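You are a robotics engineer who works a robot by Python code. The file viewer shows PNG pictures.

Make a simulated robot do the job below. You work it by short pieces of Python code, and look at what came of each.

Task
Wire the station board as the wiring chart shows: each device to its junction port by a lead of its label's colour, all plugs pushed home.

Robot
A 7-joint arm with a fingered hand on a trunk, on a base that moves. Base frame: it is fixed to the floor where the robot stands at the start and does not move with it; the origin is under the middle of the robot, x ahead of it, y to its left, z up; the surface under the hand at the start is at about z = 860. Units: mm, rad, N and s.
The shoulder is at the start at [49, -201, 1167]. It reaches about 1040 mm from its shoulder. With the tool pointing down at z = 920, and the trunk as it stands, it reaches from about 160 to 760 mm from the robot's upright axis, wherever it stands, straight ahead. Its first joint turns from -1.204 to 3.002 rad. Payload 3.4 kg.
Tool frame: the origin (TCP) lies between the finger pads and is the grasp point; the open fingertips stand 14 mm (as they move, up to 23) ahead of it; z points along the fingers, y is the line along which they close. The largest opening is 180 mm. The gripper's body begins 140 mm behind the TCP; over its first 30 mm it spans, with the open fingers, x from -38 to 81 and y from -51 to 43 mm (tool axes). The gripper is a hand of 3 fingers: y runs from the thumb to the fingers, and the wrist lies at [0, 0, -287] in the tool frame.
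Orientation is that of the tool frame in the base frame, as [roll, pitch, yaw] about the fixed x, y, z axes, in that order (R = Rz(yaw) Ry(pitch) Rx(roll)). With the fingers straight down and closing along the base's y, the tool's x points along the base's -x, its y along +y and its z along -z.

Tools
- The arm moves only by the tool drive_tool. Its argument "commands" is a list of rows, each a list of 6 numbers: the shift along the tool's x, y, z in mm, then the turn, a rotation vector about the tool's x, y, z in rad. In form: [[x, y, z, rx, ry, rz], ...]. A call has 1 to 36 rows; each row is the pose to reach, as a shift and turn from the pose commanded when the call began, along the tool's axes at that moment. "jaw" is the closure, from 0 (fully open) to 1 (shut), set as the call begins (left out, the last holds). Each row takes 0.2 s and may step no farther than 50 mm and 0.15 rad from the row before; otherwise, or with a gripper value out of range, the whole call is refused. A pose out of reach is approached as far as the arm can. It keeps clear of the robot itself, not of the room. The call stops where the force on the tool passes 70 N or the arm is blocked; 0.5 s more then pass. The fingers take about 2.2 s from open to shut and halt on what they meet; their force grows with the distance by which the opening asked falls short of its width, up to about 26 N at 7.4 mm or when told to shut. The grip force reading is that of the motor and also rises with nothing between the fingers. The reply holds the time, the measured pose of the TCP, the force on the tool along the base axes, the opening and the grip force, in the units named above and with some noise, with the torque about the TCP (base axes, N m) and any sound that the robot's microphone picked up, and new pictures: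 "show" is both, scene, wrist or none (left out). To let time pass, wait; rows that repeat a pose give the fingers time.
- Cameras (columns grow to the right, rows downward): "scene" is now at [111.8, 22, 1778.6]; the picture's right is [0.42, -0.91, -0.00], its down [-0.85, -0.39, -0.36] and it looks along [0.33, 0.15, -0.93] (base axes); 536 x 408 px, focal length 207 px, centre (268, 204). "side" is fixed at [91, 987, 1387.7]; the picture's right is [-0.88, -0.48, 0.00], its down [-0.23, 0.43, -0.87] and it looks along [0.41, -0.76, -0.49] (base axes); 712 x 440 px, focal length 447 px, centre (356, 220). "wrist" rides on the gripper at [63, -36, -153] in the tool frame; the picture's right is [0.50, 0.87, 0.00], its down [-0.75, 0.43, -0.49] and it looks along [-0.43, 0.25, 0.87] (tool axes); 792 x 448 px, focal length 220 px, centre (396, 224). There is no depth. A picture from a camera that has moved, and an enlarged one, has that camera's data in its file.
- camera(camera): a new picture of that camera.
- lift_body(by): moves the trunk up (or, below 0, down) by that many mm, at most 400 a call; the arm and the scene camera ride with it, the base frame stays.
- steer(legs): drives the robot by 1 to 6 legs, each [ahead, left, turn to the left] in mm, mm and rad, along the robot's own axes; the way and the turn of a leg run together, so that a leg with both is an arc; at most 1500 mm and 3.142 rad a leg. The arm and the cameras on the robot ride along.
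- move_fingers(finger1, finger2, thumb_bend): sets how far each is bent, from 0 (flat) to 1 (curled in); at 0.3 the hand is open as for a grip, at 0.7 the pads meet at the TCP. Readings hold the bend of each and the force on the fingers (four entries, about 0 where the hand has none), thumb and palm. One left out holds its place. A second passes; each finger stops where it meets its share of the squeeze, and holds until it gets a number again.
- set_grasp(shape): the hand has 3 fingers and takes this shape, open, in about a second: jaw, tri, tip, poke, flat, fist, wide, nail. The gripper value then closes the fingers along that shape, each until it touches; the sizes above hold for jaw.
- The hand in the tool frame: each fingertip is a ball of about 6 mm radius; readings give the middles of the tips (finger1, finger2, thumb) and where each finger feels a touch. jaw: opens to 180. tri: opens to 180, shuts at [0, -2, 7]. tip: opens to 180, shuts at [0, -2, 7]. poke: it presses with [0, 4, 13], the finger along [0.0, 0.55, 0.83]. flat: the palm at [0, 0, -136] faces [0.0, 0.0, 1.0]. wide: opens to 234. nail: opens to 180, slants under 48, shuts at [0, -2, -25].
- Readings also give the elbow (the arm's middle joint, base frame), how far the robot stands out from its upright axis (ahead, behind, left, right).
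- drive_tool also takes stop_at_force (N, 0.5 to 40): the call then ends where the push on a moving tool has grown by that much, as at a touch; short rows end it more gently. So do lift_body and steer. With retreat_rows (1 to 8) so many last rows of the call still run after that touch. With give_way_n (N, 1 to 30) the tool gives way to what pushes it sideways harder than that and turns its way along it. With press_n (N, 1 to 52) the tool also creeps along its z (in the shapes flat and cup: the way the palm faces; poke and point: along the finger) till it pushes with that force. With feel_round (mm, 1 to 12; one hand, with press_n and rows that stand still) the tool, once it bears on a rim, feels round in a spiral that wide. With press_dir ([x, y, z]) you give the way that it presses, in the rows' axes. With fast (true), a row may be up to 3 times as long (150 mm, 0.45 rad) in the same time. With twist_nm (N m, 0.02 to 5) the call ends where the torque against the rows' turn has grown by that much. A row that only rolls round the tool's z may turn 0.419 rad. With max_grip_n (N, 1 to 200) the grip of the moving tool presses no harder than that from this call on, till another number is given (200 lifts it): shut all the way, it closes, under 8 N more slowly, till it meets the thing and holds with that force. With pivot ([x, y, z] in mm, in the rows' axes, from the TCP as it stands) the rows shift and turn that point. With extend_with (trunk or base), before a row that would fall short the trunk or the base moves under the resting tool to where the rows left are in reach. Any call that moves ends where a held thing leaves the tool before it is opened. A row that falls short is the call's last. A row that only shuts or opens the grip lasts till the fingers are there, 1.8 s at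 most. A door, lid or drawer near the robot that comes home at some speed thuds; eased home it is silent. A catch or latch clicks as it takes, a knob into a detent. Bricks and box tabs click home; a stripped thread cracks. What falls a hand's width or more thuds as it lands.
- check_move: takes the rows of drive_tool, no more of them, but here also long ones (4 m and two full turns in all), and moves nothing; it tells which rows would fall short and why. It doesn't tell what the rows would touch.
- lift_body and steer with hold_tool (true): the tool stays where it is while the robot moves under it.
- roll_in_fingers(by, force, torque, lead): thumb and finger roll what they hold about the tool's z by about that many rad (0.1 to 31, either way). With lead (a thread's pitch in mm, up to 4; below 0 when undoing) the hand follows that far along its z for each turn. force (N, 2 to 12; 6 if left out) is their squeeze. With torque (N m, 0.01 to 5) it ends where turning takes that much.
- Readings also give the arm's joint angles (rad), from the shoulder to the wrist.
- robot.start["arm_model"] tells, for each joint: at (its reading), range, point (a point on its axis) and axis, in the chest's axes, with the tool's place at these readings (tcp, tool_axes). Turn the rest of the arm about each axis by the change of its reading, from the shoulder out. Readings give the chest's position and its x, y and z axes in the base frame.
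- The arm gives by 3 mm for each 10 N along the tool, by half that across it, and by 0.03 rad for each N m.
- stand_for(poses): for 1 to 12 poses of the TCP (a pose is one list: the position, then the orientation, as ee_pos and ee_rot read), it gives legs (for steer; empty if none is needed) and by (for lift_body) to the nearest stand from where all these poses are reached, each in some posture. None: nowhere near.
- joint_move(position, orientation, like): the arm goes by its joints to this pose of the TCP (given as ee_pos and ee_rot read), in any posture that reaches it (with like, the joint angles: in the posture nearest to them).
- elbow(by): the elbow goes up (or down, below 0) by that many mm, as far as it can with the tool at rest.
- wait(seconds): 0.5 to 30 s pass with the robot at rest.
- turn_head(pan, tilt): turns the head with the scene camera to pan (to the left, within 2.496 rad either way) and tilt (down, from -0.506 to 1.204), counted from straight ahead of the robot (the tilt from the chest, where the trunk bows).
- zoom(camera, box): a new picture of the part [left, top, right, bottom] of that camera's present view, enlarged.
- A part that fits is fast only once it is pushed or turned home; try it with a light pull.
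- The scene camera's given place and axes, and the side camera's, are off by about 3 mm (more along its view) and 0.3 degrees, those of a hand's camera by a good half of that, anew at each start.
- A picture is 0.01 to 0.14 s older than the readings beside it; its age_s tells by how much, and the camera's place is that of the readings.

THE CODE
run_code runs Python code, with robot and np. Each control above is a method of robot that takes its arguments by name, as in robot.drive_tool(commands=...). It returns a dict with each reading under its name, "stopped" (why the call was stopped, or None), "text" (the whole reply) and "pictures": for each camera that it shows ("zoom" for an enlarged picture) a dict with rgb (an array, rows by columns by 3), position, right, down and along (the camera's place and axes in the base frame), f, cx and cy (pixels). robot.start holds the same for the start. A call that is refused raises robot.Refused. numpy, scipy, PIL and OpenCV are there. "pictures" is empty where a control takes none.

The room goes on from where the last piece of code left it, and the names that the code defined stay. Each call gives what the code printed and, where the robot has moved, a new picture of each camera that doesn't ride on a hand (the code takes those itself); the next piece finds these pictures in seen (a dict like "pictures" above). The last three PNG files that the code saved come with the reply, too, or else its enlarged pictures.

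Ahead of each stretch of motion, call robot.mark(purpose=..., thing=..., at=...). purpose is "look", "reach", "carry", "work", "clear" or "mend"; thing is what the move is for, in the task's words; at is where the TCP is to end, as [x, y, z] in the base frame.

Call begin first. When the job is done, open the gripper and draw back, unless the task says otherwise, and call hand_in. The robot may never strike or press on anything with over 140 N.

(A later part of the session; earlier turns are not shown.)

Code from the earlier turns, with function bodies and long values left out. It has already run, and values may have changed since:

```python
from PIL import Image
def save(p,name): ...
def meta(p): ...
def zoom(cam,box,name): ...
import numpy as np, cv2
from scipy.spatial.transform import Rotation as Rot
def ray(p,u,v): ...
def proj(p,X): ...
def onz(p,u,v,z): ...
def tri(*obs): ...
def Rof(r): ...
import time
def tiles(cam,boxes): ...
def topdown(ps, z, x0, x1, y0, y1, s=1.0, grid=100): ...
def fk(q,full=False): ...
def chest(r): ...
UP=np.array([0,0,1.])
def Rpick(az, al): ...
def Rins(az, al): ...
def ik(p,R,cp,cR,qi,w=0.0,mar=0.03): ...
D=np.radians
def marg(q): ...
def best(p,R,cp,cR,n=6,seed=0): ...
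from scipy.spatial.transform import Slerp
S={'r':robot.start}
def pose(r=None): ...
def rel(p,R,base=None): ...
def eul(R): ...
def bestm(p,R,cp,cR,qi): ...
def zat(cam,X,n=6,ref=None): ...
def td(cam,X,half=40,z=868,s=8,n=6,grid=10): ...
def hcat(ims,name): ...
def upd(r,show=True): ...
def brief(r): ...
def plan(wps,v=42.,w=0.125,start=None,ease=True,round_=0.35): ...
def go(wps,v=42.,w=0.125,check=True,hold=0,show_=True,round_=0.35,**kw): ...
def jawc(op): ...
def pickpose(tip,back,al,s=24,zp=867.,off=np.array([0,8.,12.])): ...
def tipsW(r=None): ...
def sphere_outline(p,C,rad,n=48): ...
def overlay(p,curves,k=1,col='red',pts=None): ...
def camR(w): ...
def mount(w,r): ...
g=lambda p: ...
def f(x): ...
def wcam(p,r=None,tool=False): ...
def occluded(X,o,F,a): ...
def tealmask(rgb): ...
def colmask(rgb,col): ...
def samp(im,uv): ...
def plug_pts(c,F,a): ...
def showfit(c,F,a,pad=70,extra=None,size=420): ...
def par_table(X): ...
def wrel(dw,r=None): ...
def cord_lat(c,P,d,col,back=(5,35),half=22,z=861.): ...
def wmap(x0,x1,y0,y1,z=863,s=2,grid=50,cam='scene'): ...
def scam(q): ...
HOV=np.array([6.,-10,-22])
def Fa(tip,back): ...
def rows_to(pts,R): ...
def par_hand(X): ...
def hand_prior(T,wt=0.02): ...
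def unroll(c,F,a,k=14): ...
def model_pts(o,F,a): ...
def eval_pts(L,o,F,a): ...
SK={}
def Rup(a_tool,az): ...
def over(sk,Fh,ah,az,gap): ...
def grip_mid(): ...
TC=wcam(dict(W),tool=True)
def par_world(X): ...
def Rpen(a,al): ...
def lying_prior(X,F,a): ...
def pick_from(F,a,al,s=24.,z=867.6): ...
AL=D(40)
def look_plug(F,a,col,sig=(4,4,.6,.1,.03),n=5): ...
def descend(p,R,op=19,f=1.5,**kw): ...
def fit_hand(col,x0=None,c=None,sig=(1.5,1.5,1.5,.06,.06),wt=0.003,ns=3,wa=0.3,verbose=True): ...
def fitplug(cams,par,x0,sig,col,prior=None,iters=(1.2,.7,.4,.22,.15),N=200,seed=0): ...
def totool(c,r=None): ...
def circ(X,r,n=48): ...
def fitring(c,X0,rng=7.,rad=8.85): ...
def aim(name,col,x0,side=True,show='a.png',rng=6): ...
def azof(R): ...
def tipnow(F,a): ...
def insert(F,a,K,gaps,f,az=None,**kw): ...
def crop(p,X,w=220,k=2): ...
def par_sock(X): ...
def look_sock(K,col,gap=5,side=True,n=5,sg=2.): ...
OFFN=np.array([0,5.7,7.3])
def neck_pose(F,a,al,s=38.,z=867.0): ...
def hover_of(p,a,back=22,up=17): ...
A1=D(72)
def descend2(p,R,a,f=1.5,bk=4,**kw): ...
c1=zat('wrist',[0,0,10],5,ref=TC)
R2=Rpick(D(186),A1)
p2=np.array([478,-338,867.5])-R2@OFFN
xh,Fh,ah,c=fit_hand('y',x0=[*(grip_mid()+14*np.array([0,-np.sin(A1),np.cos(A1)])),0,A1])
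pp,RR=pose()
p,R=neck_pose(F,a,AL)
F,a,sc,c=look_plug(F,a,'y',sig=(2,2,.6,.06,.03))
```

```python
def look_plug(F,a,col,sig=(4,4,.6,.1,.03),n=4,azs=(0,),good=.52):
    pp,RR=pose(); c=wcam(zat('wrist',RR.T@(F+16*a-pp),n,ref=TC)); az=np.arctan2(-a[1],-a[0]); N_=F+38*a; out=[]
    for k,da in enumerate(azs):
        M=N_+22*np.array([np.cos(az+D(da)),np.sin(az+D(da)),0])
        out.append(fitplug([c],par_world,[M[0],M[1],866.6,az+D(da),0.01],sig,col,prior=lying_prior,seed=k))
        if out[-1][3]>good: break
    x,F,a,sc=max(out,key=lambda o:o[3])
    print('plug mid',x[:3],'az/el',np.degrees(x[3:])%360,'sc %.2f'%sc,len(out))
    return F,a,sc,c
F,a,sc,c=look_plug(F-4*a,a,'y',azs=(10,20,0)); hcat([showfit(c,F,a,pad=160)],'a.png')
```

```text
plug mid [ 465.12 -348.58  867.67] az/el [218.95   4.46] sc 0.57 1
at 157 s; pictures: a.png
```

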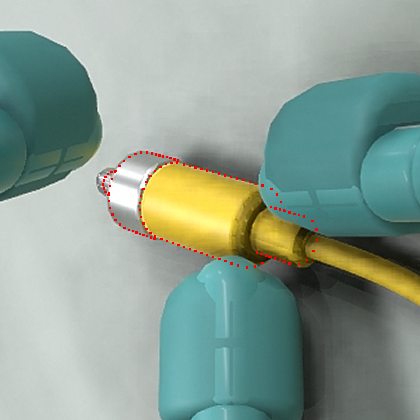

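```python
def descend2(p,R,a,f=1.5,bk=4,up=0,**kw):
    pp,RR=pose(); ah_=np.array([a[0],a[1],0]); m=p+bk*ah_+UP*6; ang=Rot.from_matrix(RR.T@R).magnitude(); n=max(1,int(np.ceil(max(np.linalg.norm(m-pp)/5,ang/.09))))
    pts=[pp+(m-pp)*k for k in np.arange(1,n+1)/n]+[p+bk*ah_*k+UP*u for k,u in((.5,3.5),(.15,1.8),(0,.6))]+[p-UP*k for k in(.5,1.5,2.5,3.5,4.5)]
    if up>0: pts.append(pts[-1]+UP*up); kw['retreat_rows']=1
    Rs=Slerp([0,1],Rot.from_matrix([RR,R]))(list(np.arange(1,n+1)/n)+[1]*(len(pts)-n)).as_matrix()
    return upd(robot.drive_tool(commands=[[float(x) for x in rel(q,Q)] for q,Q in zip(pts,Rs)],stop_at_force=f,**kw))
p,R=neck_pose(F,a,AL)
r=descend2(p,R,a,up=2.0); print(p,tipsW(),F+38*a)
c1=zat('wrist',[0,0,10],5,ref=TC)
r=upd(robot.move_fingers(finger1=0.71,finger2=0.71)); print(tipsW())
def neck_x0(al): return [*(grip_mid()+14*np.array([0,-np.sin(al),np.cos(al)])),0,al]
xh,Fh,ah,c=fit_hand('y',x0=neck_x0(D(37))); hcat([Image.fromarray(c1['rgb']),showfit(c,Fh,ah,pad=120)],'a.png')
```

```text
t 160.0 stop: None | p [483.2, -332.6, 877.6] F [-1.0, 0.4, 1.7] M [0.0, -0.01, -0.01] open 21.1 grip 0.8 
   ff [1.0, 1.0, 0.0, 0.1, 0.0, 0.0] tips [[11.1, 7.6, 7.6], [-12.2, 7.8, 6.9], [-0.1, -26.2, 7.1]] q [1.47, 0.557, -2.128, 1.538, 1.763, -1.794, 0.302]
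   >> ['touch: [[9.1, 11.0, 15.2], [-10.3, 11.3, 13.4], -]', "joints allow a turn about the tool's z of: [2.793, -3.316]", 'a touch in row 11; it went on from row 14']
[ 483.68 -333.58  876.06] [[ 475.48 -324.55  866.91]
 [ 490.58 -342.3   867.18]
 [ 465.94 -346.6   893.19]] [ 482.18 -334.79  869.38]
t 160.9 stop: None | p [483.4, -332.3, 877.2] F [-0.2, 0.2, -0.2] M [0.02, 0.0, 0.02] open 13.3 grip 0.6 
   ff [0.8, 0.9, 0.0, 0.0, 0.0, 0.0] tips [[7.1, 1.1, 4.9], [-11.3, 4.0, 7.9], [-0.1, -26.2, 7.1]] q [1.47, 0.557, -2.128, 1.539, 1.763, -1.792, 0.302]
   >> ['mean force: [0.22, 0.06, 0.17]', 'touch: [[2.6, 2.1, 7.0], [-5.0, 4.0, 6.9], -]']
[[ 476.57 -328.68  873.23]
 [ 487.73 -343.31  869.06]
 [ 466.14 -346.3   892.79]]
hand fit [-1.65 -4.76 19.64] yaw/al [-0.65 33.  ] s_pinch 39.1 high 1.1 sc 0.542 tip [ -2.03 -23.    47.73] others [([-2.9, 28.8], 0.524), ([-2.7, 28.9], 0.523)]
at 161 s; pictures: scene, side, a.png
```

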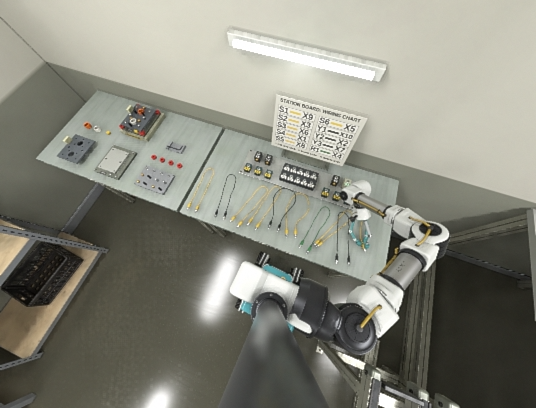

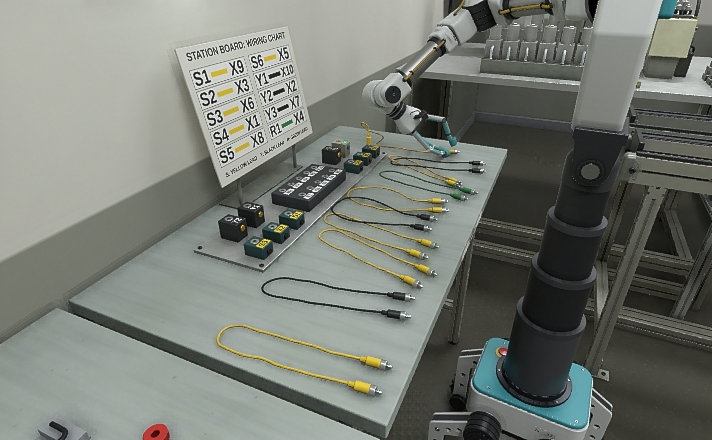

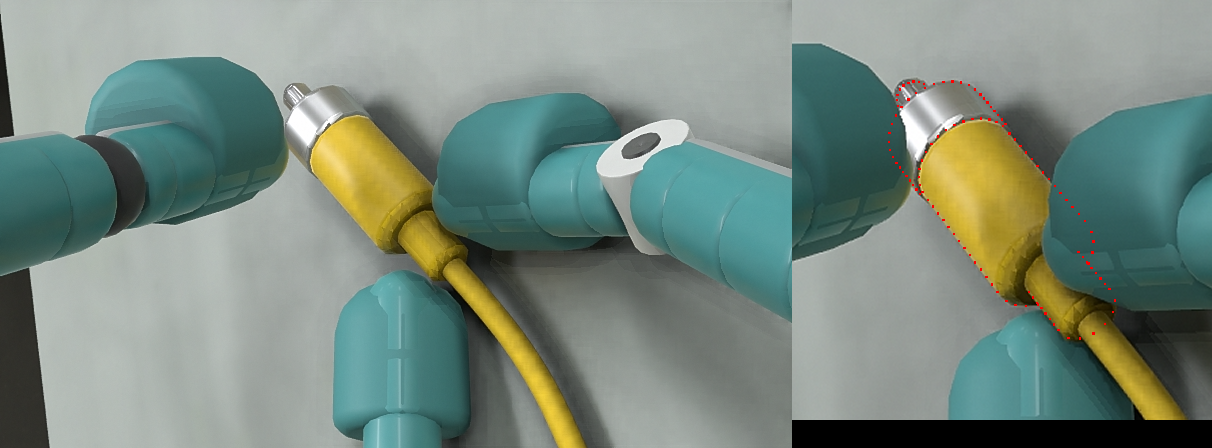

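```python
r=upd(robot.move_fingers(finger1=0.71,finger2=0.71)); print(tipsW(),r['bend'])
xh,Fh,ah,c=fit_hand('y',x0=neck_x0(D(35))); hcat([showfit(c,Fh,ah,pad=120)],'a.png')
```

```text
t 161.8 stop: None | p [483.4, -332.3, 877.4] F [0.4, 0.0, -0.6] M [-0.02, 0.01, 0.0] open 17.2 grip 3.8 
   ff [3.7, 3.4, 0.1, 0.0, 0.0, 0.0] tips [[7.3, 4.2, 7.5], [-9.3, 7.1, 7.3], [-0.1, -26.2, 7.1]] q [1.47, 0.557, -2.128, 1.538, 1.763, -1.792, 0.302]
   >> ['mean force: [-0.11, 0.28, 0.19]', 'touch: [[2.2, 5.0, 7.6], [-3.6, 7.0, 7.5], -]']
[[ 476.43 -328.53  869.38]
 [ 488.38 -340.21  867.26]
 [ 466.14 -346.3   892.99]] [0.69, 0.68, 0.61]
hand fit [-1.89 -3.03 20.75] yaw/al [-7.17 35.24] s_pinch 39.9 high 0.6 sc 0.516 tip [ -6.07 -22.21  47.89] others [([-7.9, 33.0], 0.51), ([-8.4, 31.2], 0.504)]
at 162 s; pictures: scene, side, a.png
```

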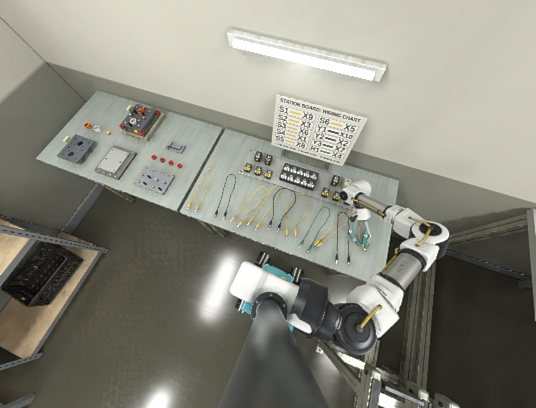

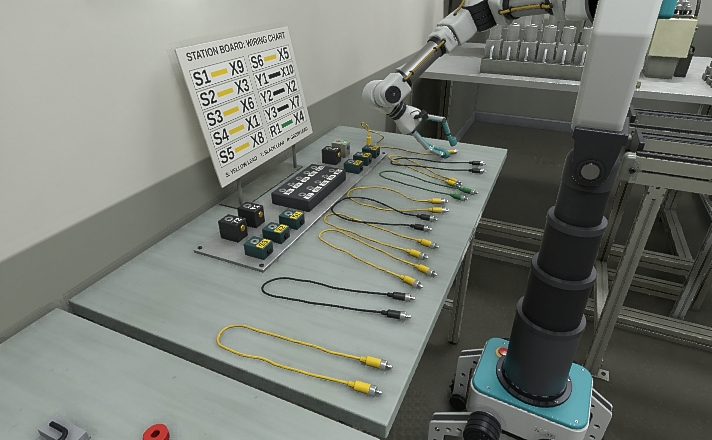

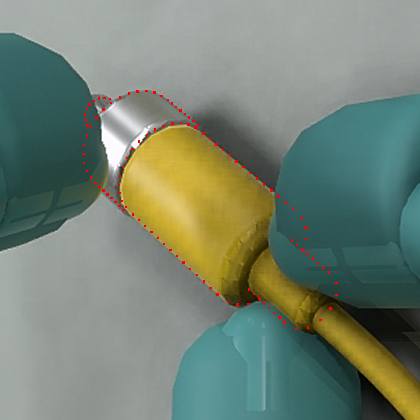

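```python
def Rtilt(az,el,a_tool):
    """tool orientation with the plug's tip pointing at azimuth az, el below the horizontal"""
    Ru=Rup(a_tool,az); ax=np.array([np.sin(az),-np.cos(az),0]); return Rot.from_rotvec(ax*(np.pi/2-el)).as_matrix()@Ru
print(Rtilt(D(180),0,ah)@ah)
for k in SK:
    if k[0]=='X': SK[k]=np.array([SK[k][0]+1.5,SK[k][1]-2.5,899.5])
for k in ('S1','S2','S3'): SK[k][2]=895.5
for k in ('Y1','Y2'): SK[k][2]=911.5
SK['S5']=np.array([682.3,-133.4,895.8]); SK['R1']=np.array([771.2,-159.8,911.8]); SK['S4']=np.array([678.2,-69,895.8]); SK['Y3']=np.array([767,-95.3,911.8])
xh=np.array([-1.5,-3,20,D(-5),D(36)]); Fh,ah=[v[0] for v in par_hand(xh[None])]
p,R=over(SK['X5'],Fh,ah,D(184),14); pp,RR=pose()
robot.mark(purpose='carry',thing='yellow lead, plug for X5',at=[float(v) for v in p-UP*23])
r=go([(pp+[-3,0,30],RR),(np.array([440,-210,945.]),Rtilt(D(185),D(20),ah)),(np.array([420,0,975.]),Rtilt(D(165),D(50),ah)),(p+[-70,0,22],Rtilt(D(182),D(84),ah)),(p,R)],v=36,w=.11)
save(zat('wrist',Fh-10*ah,3,ref=TC),'a.png'); save(zat('side',p+[0,-80,0],3),'b.png')
```

```text
[ 1. -0.  0.]
t 165.2 stop: stopped in row 15: the held thing left the tool; the commanded pose is now the measured one | p [426.1, -30.6, 971.2] F [-1.4, -0.8, -0.7] M [0.1, -0.01, -0.01] open 16.7 grip 0.0 
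   ff [0.0, 0.0, 0.0, 0.0, 0.0, 0.0] tips [[4.4, 5.1, 6.6], [-6.7, 5.3, 6.3], [-0.1, -26.2, 7.1]] q [1.689, 0.613, -1.95, 2.367, 1.51, -1.196, 1.991]
   >> ["joints allow a turn about the tool's z of: [1.047, -4.887]", 'stopped in row 15: the held thing left the tool; the commanded pose is now the measured one']
at 166 s; pictures: scene, side, a.png, b.png
```

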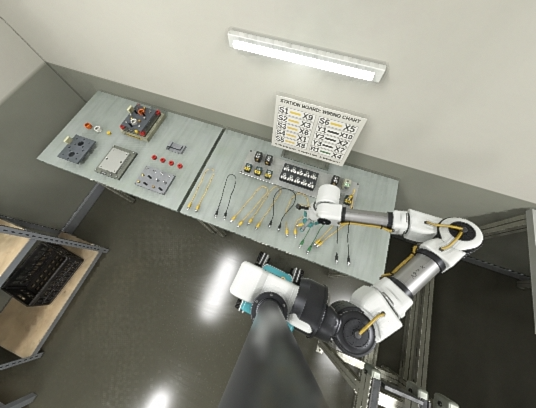

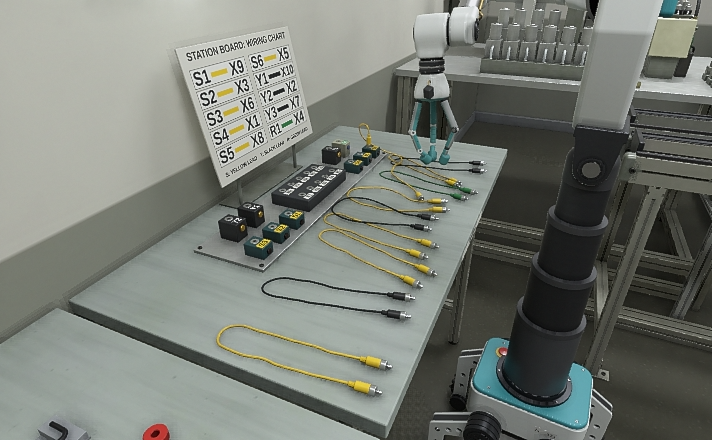

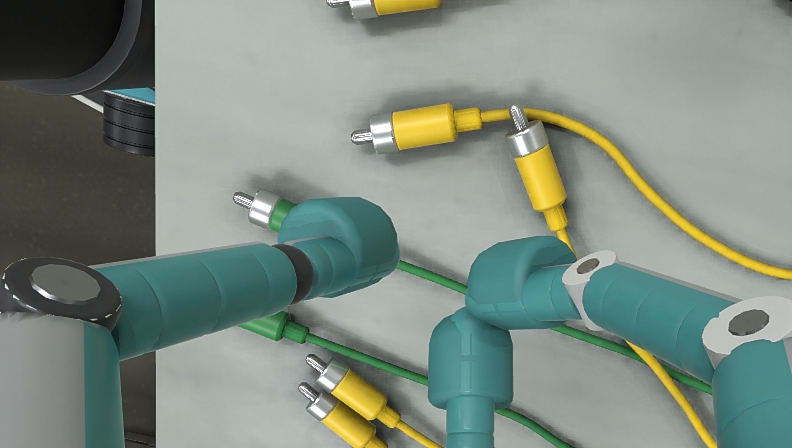

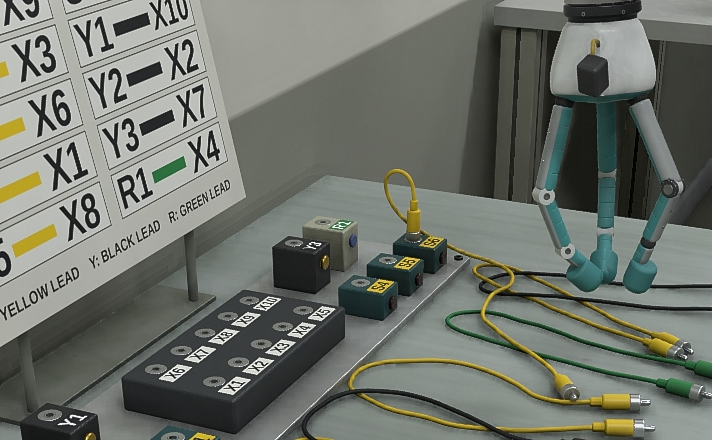

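```python
save(zat('side',[470,-30,866],3.5),'a.png')
wmap(280,720,-300,220,s=2,cam='wrist').save('b.png')
```

```text
at 169 s; pictures: a.png, b.png
```

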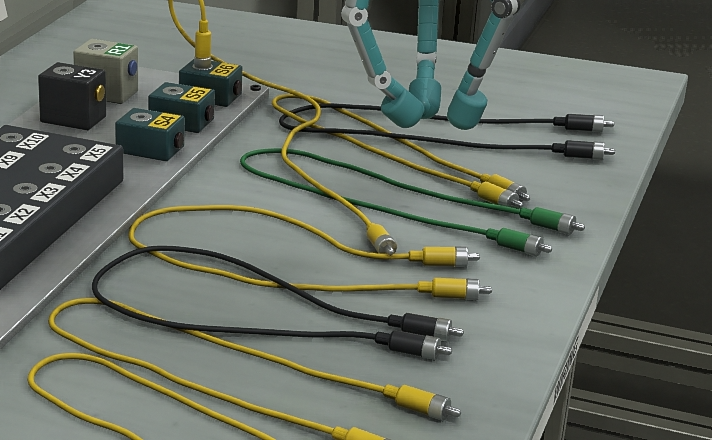

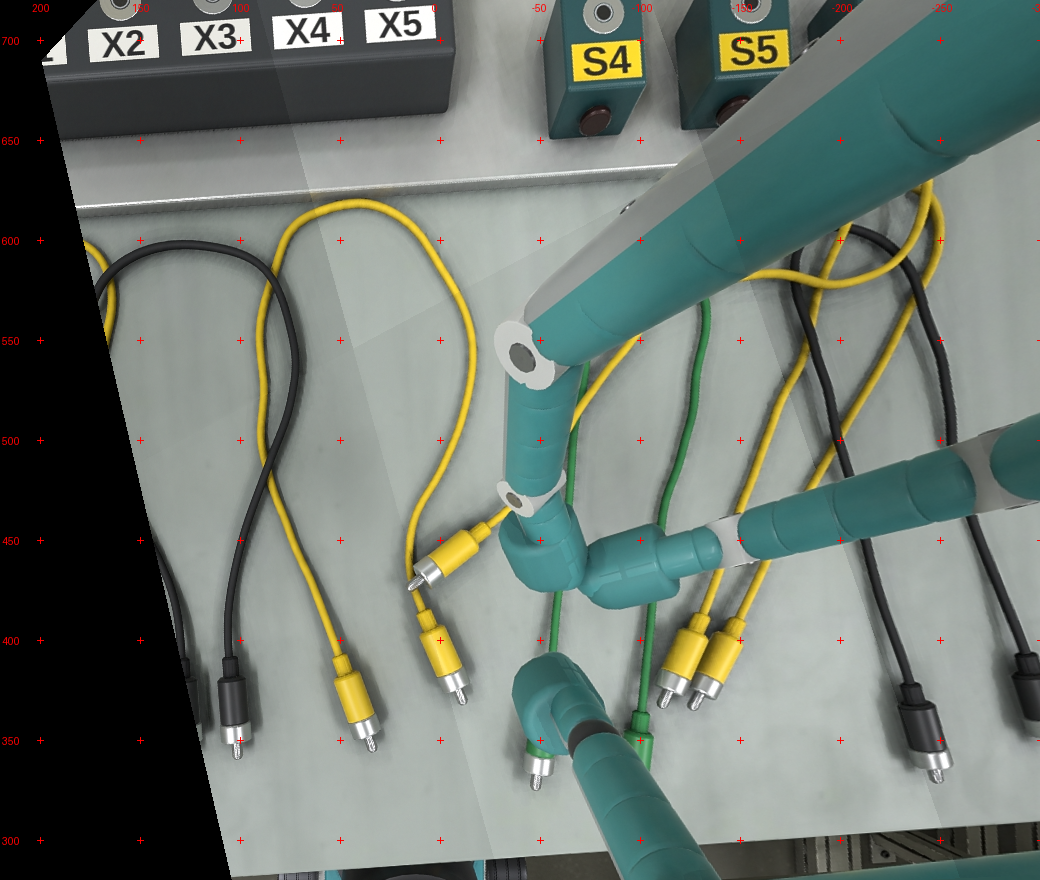

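```python
old=np.array(Image.open('a.png'))
pa=zat('side',[470,-30,866],3.5); print((np.abs(old.astype(int)-pa['rgb']).max(2)>45).sum())
save(zat('side',[380,120,866],6),'b.png')
wmap(260,660,-60,420,s=2,cam='scene').save('c.png')
```

```text
7989
at 173 s; pictures: b.png, c.png
```

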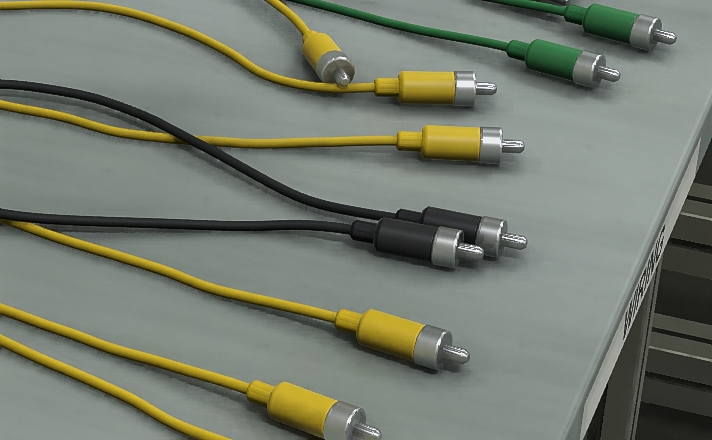

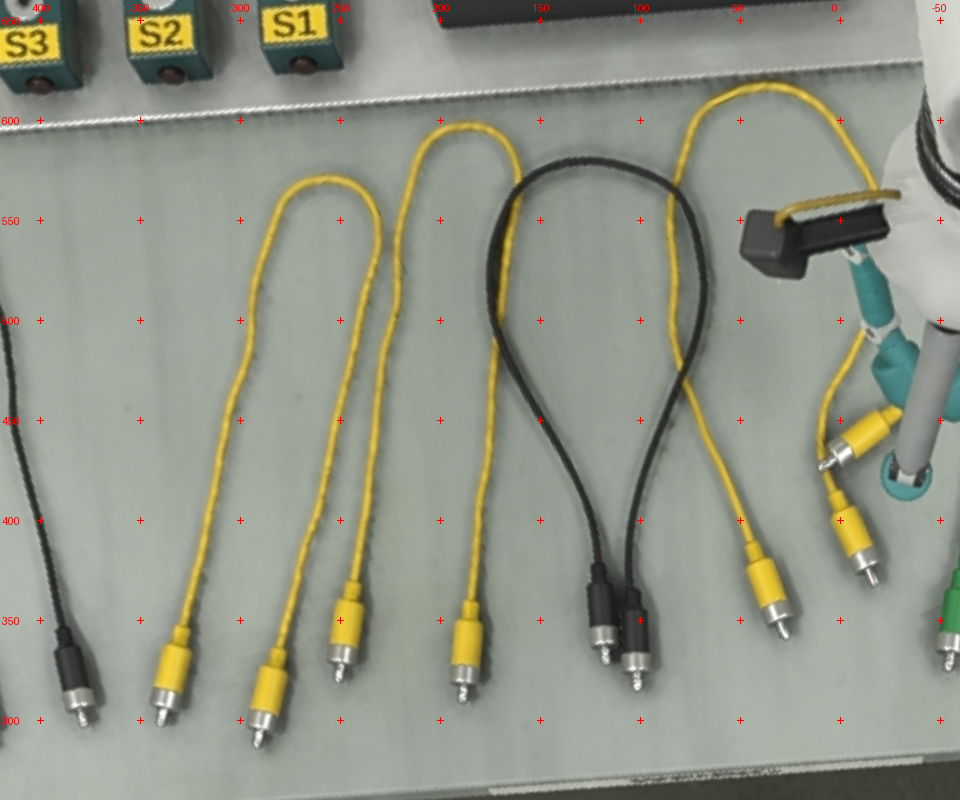

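```python
def pin_cord(P,az,col,al=D(55),half=11,via=None):
    d=np.array([np.cos(az),np.sin(az),0]); R=Rpick(az,al); P=np.array([P[0],P[1],866.6]); tg=P-R@np.array([0,3.7,7.2])
    pl=plan((via or [])+[(tg+[0,0,45],R),(tg+[0,0,20],R)],v=48,w=.145); rows=[[float(x) for x in rel(*q)] for q in pl]
    r=upd(robot.drive_tool(commands=rows,jaw=jawc(24),show='wrist'),False)
    c=wcam(r['pictures']['wrist']); o=cord_lat(c,P,d,col,back=(-8,24),half=half)
    if o is not None: tg=tg+o[0]*o[1]
    dl=tg-pose()[0]
    r2=upd(robot.drive_tool(commands=[wrel([dl[0],dl[1],dl[2]*.6]),wrel([dl[0],dl[1],dl[2]+2]),wrel([dl[0],dl[1],dl[2]-2]),wrel([dl[0],dl[1],dl[2]-3])],jaw=jawc(3)),False)
    print(o,dl); brief(r2); return c
robot.mark(purpose='mend',thing='black lead, creeping toward the edge',at=[382.,112.,875.])
c=pin_cord((378,112),D(180),'k')
pa=zat('side',[360,120,866],6)
hcat([Image.fromarray(pa['rgb'])],'a.png'); save(c,'c.png')
```

```text
(np.float64(6.4033451746595595), array([-0., -1.,  0.]), 10) [  2.2   -6.7  -20.28]
t 175.7 stop: None | p [380.9, 106.8, 874.0] F [2.2, 0.3, 9.4] M [0.03, 0.07, -0.01] open 0.0 grip 0.7 
   ff [0.0, 9.8, 0.1, 0.0, 0.0, 0.0] tips [[6.7, 1.0, 7.9], [-3.8, 1.0, 9.1], [0.5, -7.1, 10.3]] q [1.365, 0.136, -1.845, 1.663, 1.962, -1.335, 1.422]
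   >> ['touch: [-, [-2.4, 1.0, 12.3], -]', "joints allow a turn about the tool's z of: [2.094, -4.363]"]
at 176 s; pictures: scene, side, a.png, c.png
```

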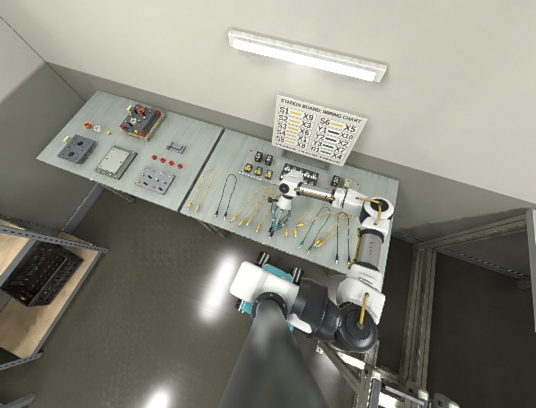

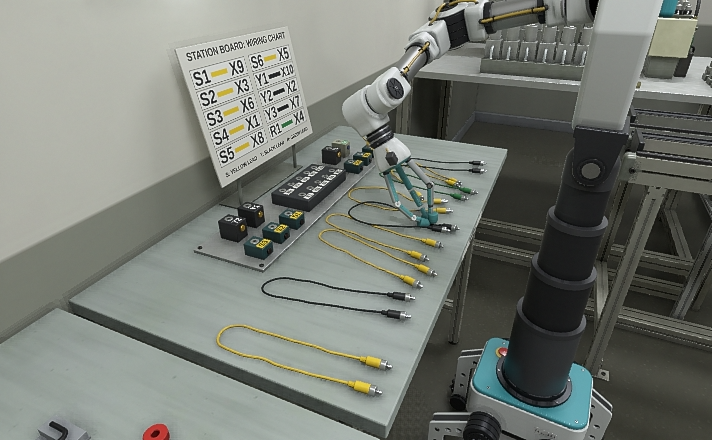

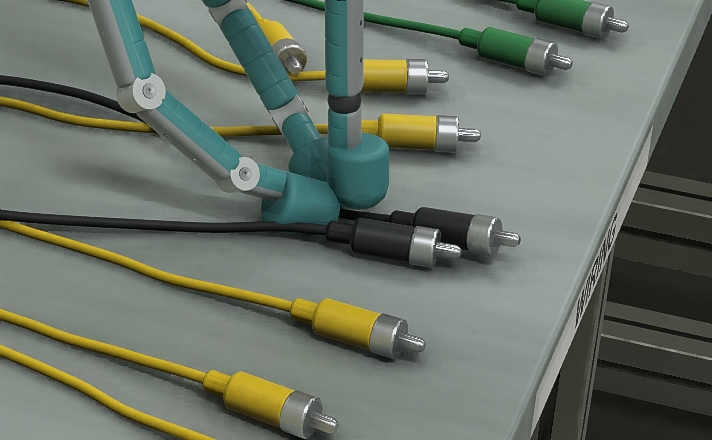

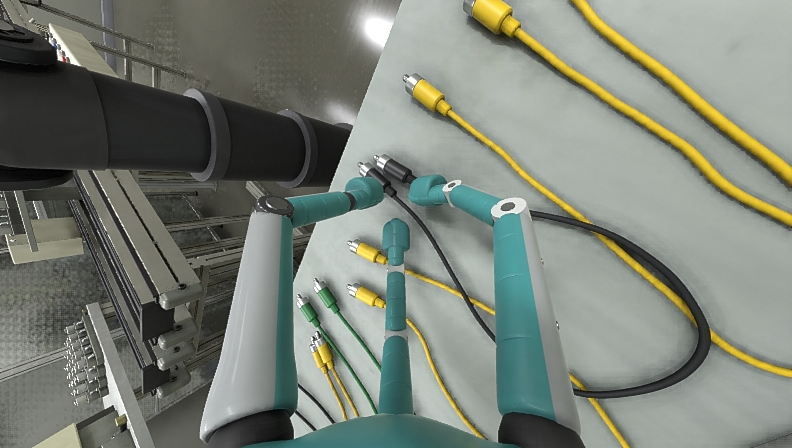

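```python
dv=np.array([22,-24,0.])
r=upd(robot.drive_tool(commands=[wrel(dv*k) for k in (.2,.55,.85,1)]))
pa=zat('side',[400,100,866],3.5); time.sleep(.8); pb=zat('side',[400,100,866],3.5)
print((np.abs(pb['rgb'].astype(int)-pa['rgb']).max(2)>45).sum()); save(pb,'a.png')
```

```text
t 179.9 stop: None | p [399.2, 83.6, 874.7] F [-2.0, 2.0, 8.6] M [0.04, 0.07, 0.01] open 0.0 grip 7.1 
   ff [0.0, 0.0, 0.0, 0.0, 0.0, 0.0] tips [[4.9, 0.5, 7.6], [-1.8, 1.7, 7.7], [0.2, -5.8, 8.9]] q [1.377, 0.176, -1.854, 1.642, 1.979, -1.354, 1.358]
   >> ["joints allow a turn about the tool's z of: [2.094, -4.363]"]
259
at 181 s; pictures: scene, side, a.png
```

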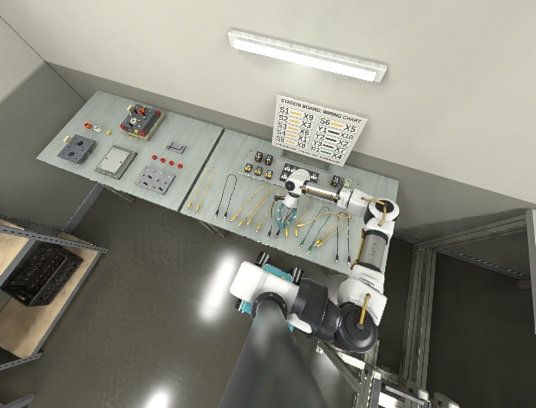

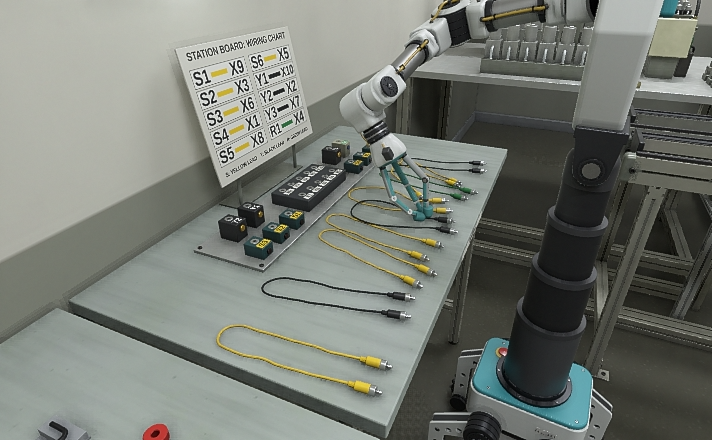

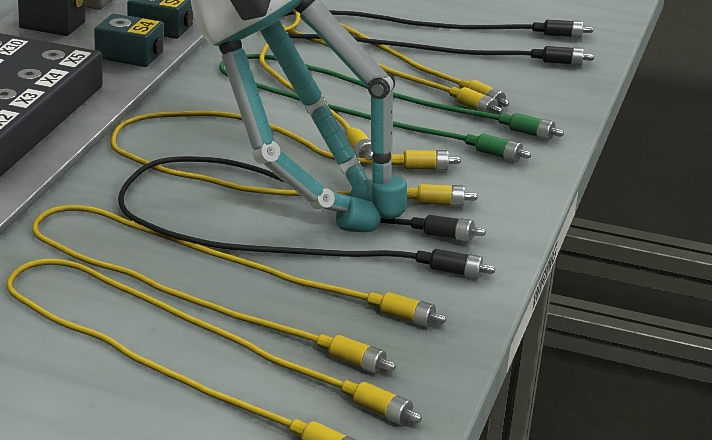

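```python
def moving(X,n=3.5,dt=.8,name='a.png',old=None):
    pa=zat('side',X,n) if old is None else old; time.sleep(dt); pb=zat('side',X,n); m=np.abs(pb['rgb'].astype(int)-pa['rgb']).max(2)>45
    im=pb['rgb'].copy(); im[m]=[255,0,0]; print('changed px',m.sum()); 
    if name: Image.fromarray(im).save(name)
    return pb
pb=moving([400,100,866],old=pb,dt=0); pb=moving([400,100,866],old=pb,dt=1.0,name='b.png')
```

```text
changed px 50
changed px 30
at 184 s; pictures: a.png, b.png
```

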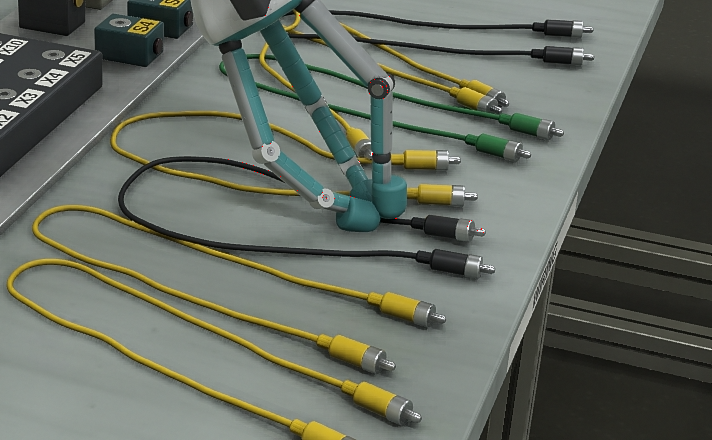

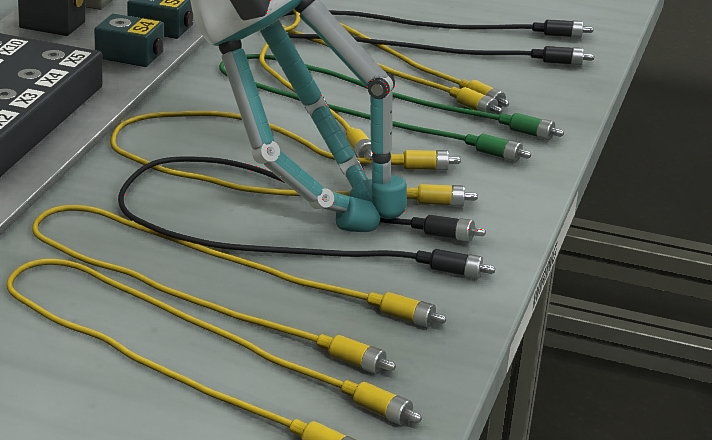

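```python
a1=zat('side',[690,-210,930],6); a2=zat('scene',[680,-210,930],6)
hcat([Image.fromarray(a1['rgb']),Image.fromarray(a2['rgb'])],'a.png')
cw=wcam(zat('wrist',pose()[1].T@(np.array([440,-10,866])-pose()[0]),4,ref=TC)); save(cw,'b.png')
```

```text
at 187 s; pictures: a.png, b.png
```

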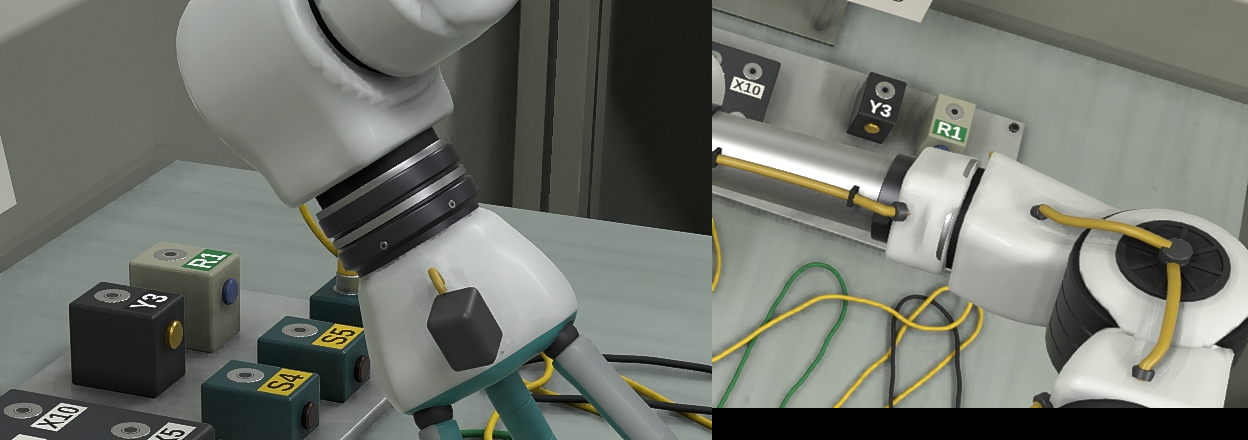

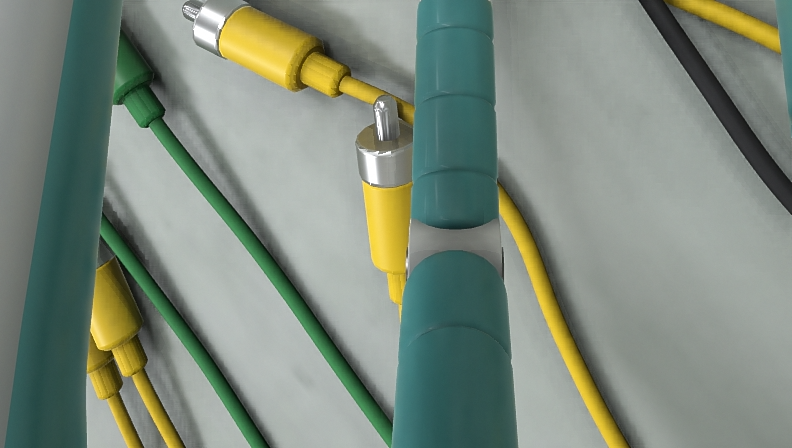

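```python
F,a=Fa((426,16),(456,-25)); p,R=pick_from(F,a,AL,s=24,z=867.3); pp,RR=pose()
robot.mark(purpose='mend',thing='yellow lead, plug for X5',at=[float(v) for v in p])
r=go([(pp+[0,0,35],RR),(p+R@HOV+[0,0,20],R),(p+R@HOV,R)],jaw=jawc(34),v=40,w=.13,max_grip_n=10)
F,a,sc,c=look_plug(F,a,'y',azs=(0,12,-12)); 
hcat([showfit(c,F,a,pad=160),Image.fromarray(zat('side',[690,-210,930],6)['rgb'])],'a.png')
```

```text
t 189.5 stop: None | p [457.9, -18.4, 895.8] F [0.2, 0.2, 0.2] M [0.0, -0.03, 0.03] open 34.2 grip 0.1 
   ff [0.0, 0.1, 0.0, 0.0, 0.1, 0.0] tips [[20.4, 12.0, 6.7], [-19.9, 12.3, 6.7], [1.2, -23.7, 7.0]] q [1.304, 0.759, -1.766, 1.794, 2.211, -1.007, 1.613]
   >> ["joints allow a turn about the tool's z of: [1.745, -4.712]"]
plug mid [437.28  -3.51 865.88] az/el [129.73 358.22] sc 0.66 1
at 190 s; pictures: scene, side, a.png
```

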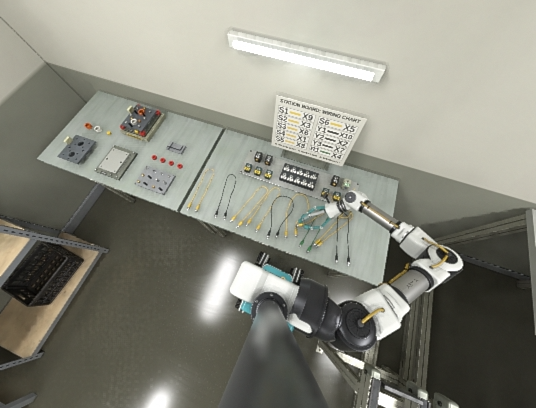

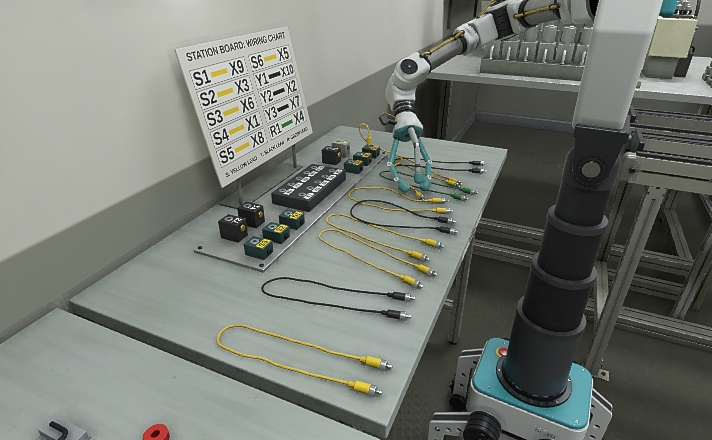

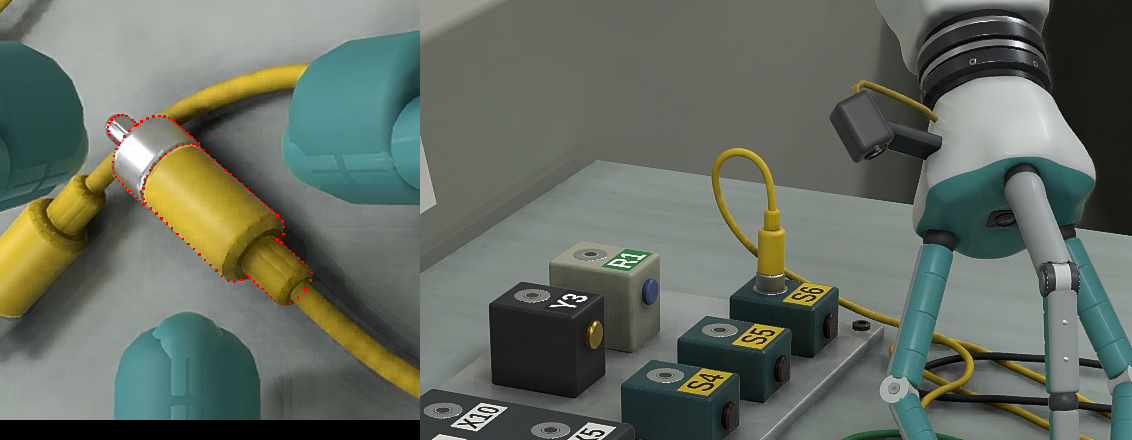

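```python
def descend(p,R,op=19,f=1.5,**kw):
    pp,RR=pose(); m=p+R@np.array([0,-5,-6.])
    pts=[pp+(m-pp)*k for k in(.25,.5,.75,1)]+[m+(p-m)*k for k in(.4,.68,.85)]+[p-UP*k for k in(-.4,.3,1,1.7,2.4,3.1,3.8,4.5)]
    Rs=Slerp([0,1],Rot.from_matrix([RR,R]))([.3,.6,.85]+[1]*12).as_matrix()
    return upd(robot.drive_tool(commands=[[float(x) for x in rel(q,Q)] for q,Q in zip(pts,Rs)],jaw=jawc(op),stop_at_force=f,**kw))
def pinch(b=0.69):
    for i in range(3):
        m=max(S['r']['finger forces'][:2])
        if m<=0.65: break
        upd(robot.drive_tool(commands=[wrel(UP*float(np.clip((m-.3)*1.5,.7,2.5)))]))
    r=upd(robot.move_fingers(finger1=b,finger2=b)); print(tipsW()[:2],r['bend'])
    return r
p,R=pick_from(F,a,AL,s=24,z=867.3)
r=descend(p,R); print(p,tipsW())
r=pinch()
xh,Fh,ah,c=fit_hand('y'); hcat([showfit(c,Fh,ah,pad=120)],'a.png')
```

```text
t 192.6 stop: stopped in row 13: the force on the tool changed by as much as was asked; the commanded pose now lies on the row's line, as far along as the tool got | p [443.1, -10.9, 877.8] F [0.8, 0.6, 1.5] M [0.04, 0.01, 0.02] open 18.6 grip 0.0 
   ff [0.6, 0.5, 0.0, 0.1, 0.0, 0.0] tips [[12.7, 7.0, 7.0], [-14.5, 6.8, 6.5], [-0.4, -16.5, 7.4]] q [1.269, 0.716, -1.772, 1.766, 2.189, -1.026, 1.574]
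   >> ['touch: [[11.1, 10.2, 15.1], [-11.6, 10.4, 14.6], -]', "joints allow a turn about the tool's z of: [1.92, -4.712]", "stopped in row 13: the force on the tool changed by as much as was asked; the commanded pose now lies on the row's line, as far along as the tool got"]
[443.   -10.41 877.51] [[452.31  -2.1  867.95]
 [431.6  -19.73 868.4 ]
 [432.35   1.33 885.67]]
t 193.6 stop: None | p [444.8, -12.0, 877.1] F [0.1, -1.2, 1.0] M [-0.02, -0.02, -0.03] open 8.7 grip 5.0 
   ff [4.2, 5.3, 0.0, 0.0, 0.1, 0.0] tips [[11.1, 5.0, 9.7], [-12.0, 6.3, 8.8], [-0.4, -16.5, 7.4]] q [1.269, 0.717, -1.772, 1.768, 2.189, -1.026, 1.573]
   >> ['mean force: [0.16, -0.26, 1.09]', 'touch: [[6.2, 4.4, 8.8], [-7.5, 5.6, 10.6], -]']
[[450.63  -1.65 867.04]
 [433.88 -17.63 866.6 ]] [0.67, 0.67, 0.66]
hand fit [-0.26  5.51  7.9 ] yaw/al [-0.47 40.97] s_pinch 23.1 high -1.0 sc 0.519 tip [ -0.54 -16.46  33.19] others [([-0.4, 40.7], 0.515), ([-0.4, 40.7], 0.515)]
at 194 s; pictures: scene, side, a.png
```

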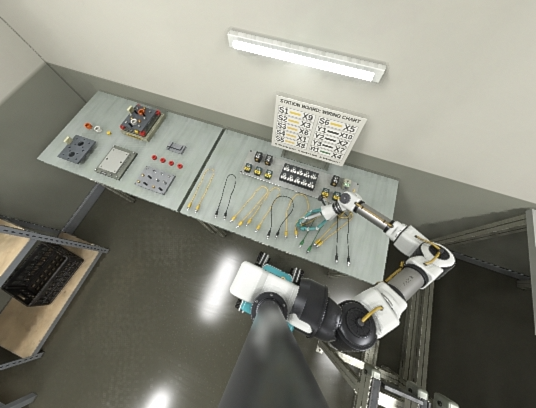

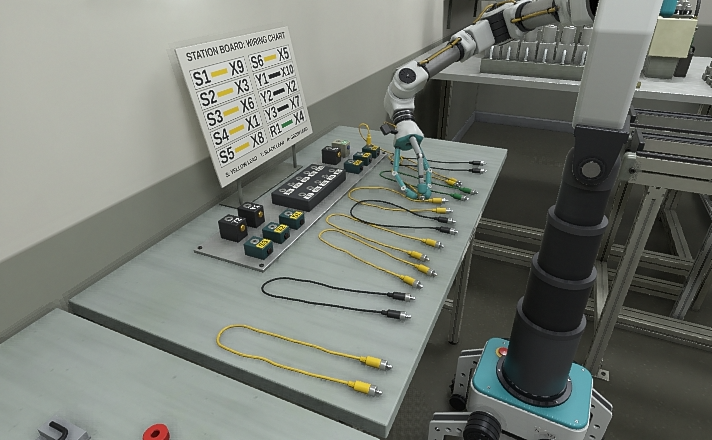

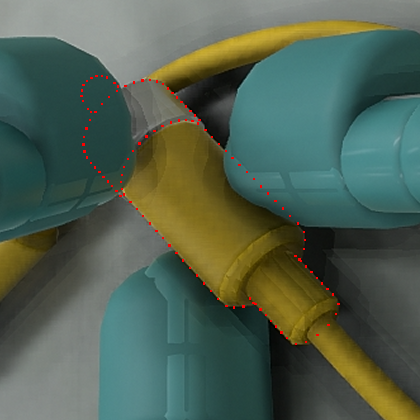

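```python
pp,RR=pose()
robot.mark(purpose='carry',thing='yellow lead, plug for X5',at=[float(v) for v in over(SK['X5'],Fh,ah,D(184),-4)[0]])
R2=Rtilt(D(143),D(0),ah)
r=go([(pp+[0,0,30],RR),(np.array([405,10,922.]),R2),(np.array([365,36,925.]),R2)],v=5,w=.05,stop_at_force=3,hold=2,round_=.5)
xh,Fh,ah,c=fit_hand('y',x0=xh); hcat([showfit(c,Fh,ah,pad=120),Image.fromarray(zat('side',[560,-120,910],3.5)['rgb'])],'a.png')
```

```text
t 199.6 stop: None | p [364.2, 36.6, 924.3] F [-0.4, -0.2, 0.3] M [-0.01, 0.01, 0.02] open 8.7 grip 4.3 
   ff [4.1, 4.2, 0.0, 0.0, 0.1, 0.1] tips [[11.1, 5.0, 9.7], [-12.0, 6.3, 8.8], [-0.4, -16.5, 7.4]] q [1.349, 0.635, -1.796, 1.981, 2.133, -1.04, 1.71]
   >> ['mean force: [0.34, -0.22, 0.39]', 'touch: [[5.6, 6.1, 9.6], [-6.4, 6.2, 9.1], -]', "joints allow a turn about the tool's z of: [1.745, -4.887]"]
hand fit [-0.74  6.12  8.83] yaw/al [ 0.1  43.49] s_pinch 23.4 high 0.1 sc 0.568 tip [ -0.68 -16.93  33.14] others [([0.3, 43.6], 0.562), ([0.9, 44.8], 0.555)]
at 200 s; pictures: scene, side, a.png
```

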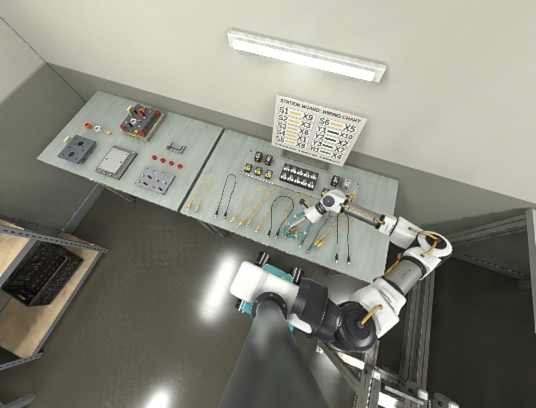

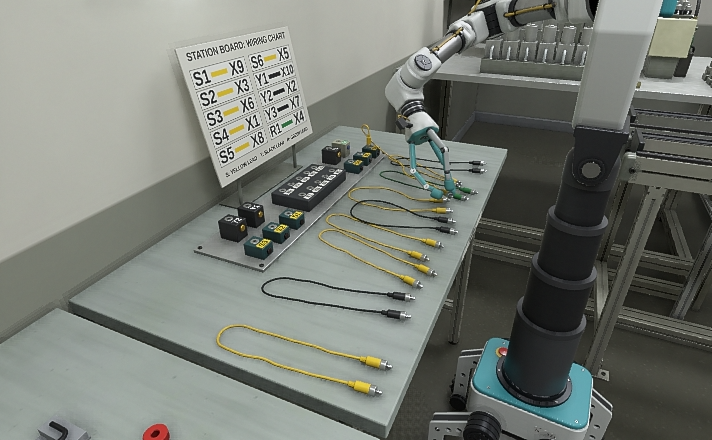

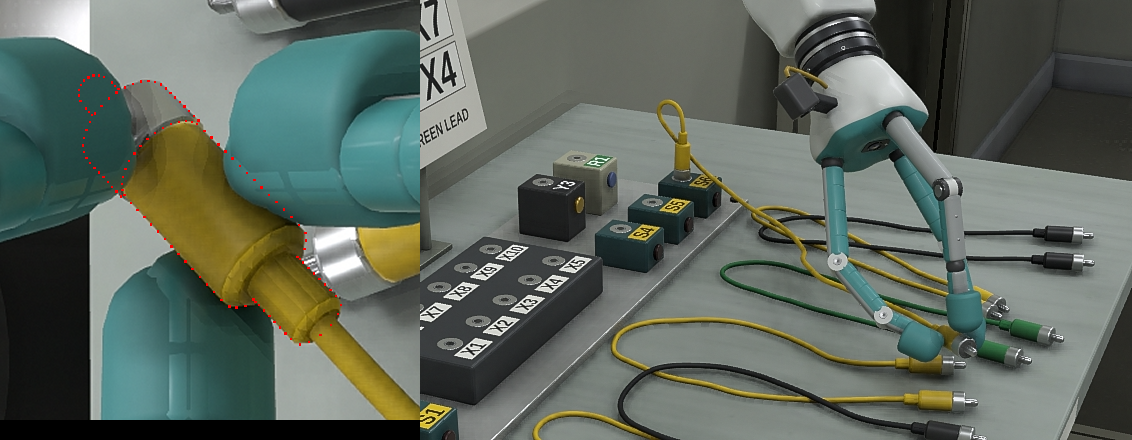

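```python
def carry(name,F,a,az,via=None,gap=14,v=32,w=.10):
    p,R=over(SK[name],F,a,az,gap); pp,RR=pose(); Rm=Slerp([0,1],Rot.from_matrix([RR,R]))([.5,.93]).as_matrix()
    d=pp-p; d[2]=0; d/=np.linalg.norm(d); mid=(pp+p)/2; mid[2]=max(p[2]+8,pp[2])
    return go((via or [(mid,Rm[0])])+[(p+45*d+UP*16,Rm[1]),(p,R)],v=v,w=w)
xh[4]=D(42); Fh,ah=[v[0] for v in par_hand(xh[None])]
r=carry('X5',Fh,ah,D(160))
save(zat('side',pose()[0]+[-30,-80,0],3),'b.png')
if not r['stopped']: xh,Fh,ah,K=aim('X5','y',xh)
```

```text
t 203.8 stop: None | p [677.6, 27.3, 951.9] F [0.6, 0.0, -0.3] M [0.04, 0.03, 0.0] open 8.7 grip 3.9 
   ff [4.1, 4.1, 0.0, 0.0, 0.1, 0.0] tips [[11.1, 5.0, 9.7], [-12.0, 6.3, 8.8], [-0.4, -16.5, 7.4]] q [1.634, 0.131, -2.201, 1.895, 0.801, -1.454, 2.372]
   >> ['touch: [[6.5, 5.4, 9.6], [-6.9, 5.7, 8.8], -]', "joints allow a turn about the tool's z of: [2.094, -5.585]"]
hand fit [-0.97  6.2   9.41] yaw/al [ 1.37 44.96] s_pinch 23.7 high 0.5 sc 0.510 tip [ -0.17 -17.46  33.11] others [([1.6, 45.6], 0.506)]
joint fit [-0.89  6.07  9.31] [ 1.55 45.55] side shift [ 0.35 -0.58] | ring wrist [689.48  22.13 899.5 ] 0.96 side [688.78  21.93 899.5 ] 1.13 -> [689.11  22.34 899.77]
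tip-socket [-3.13  1.93 15.91] axis [ 0.04 -0.04  1.  ]
at 204 s; pictures: scene, side, b.png, a.png
```

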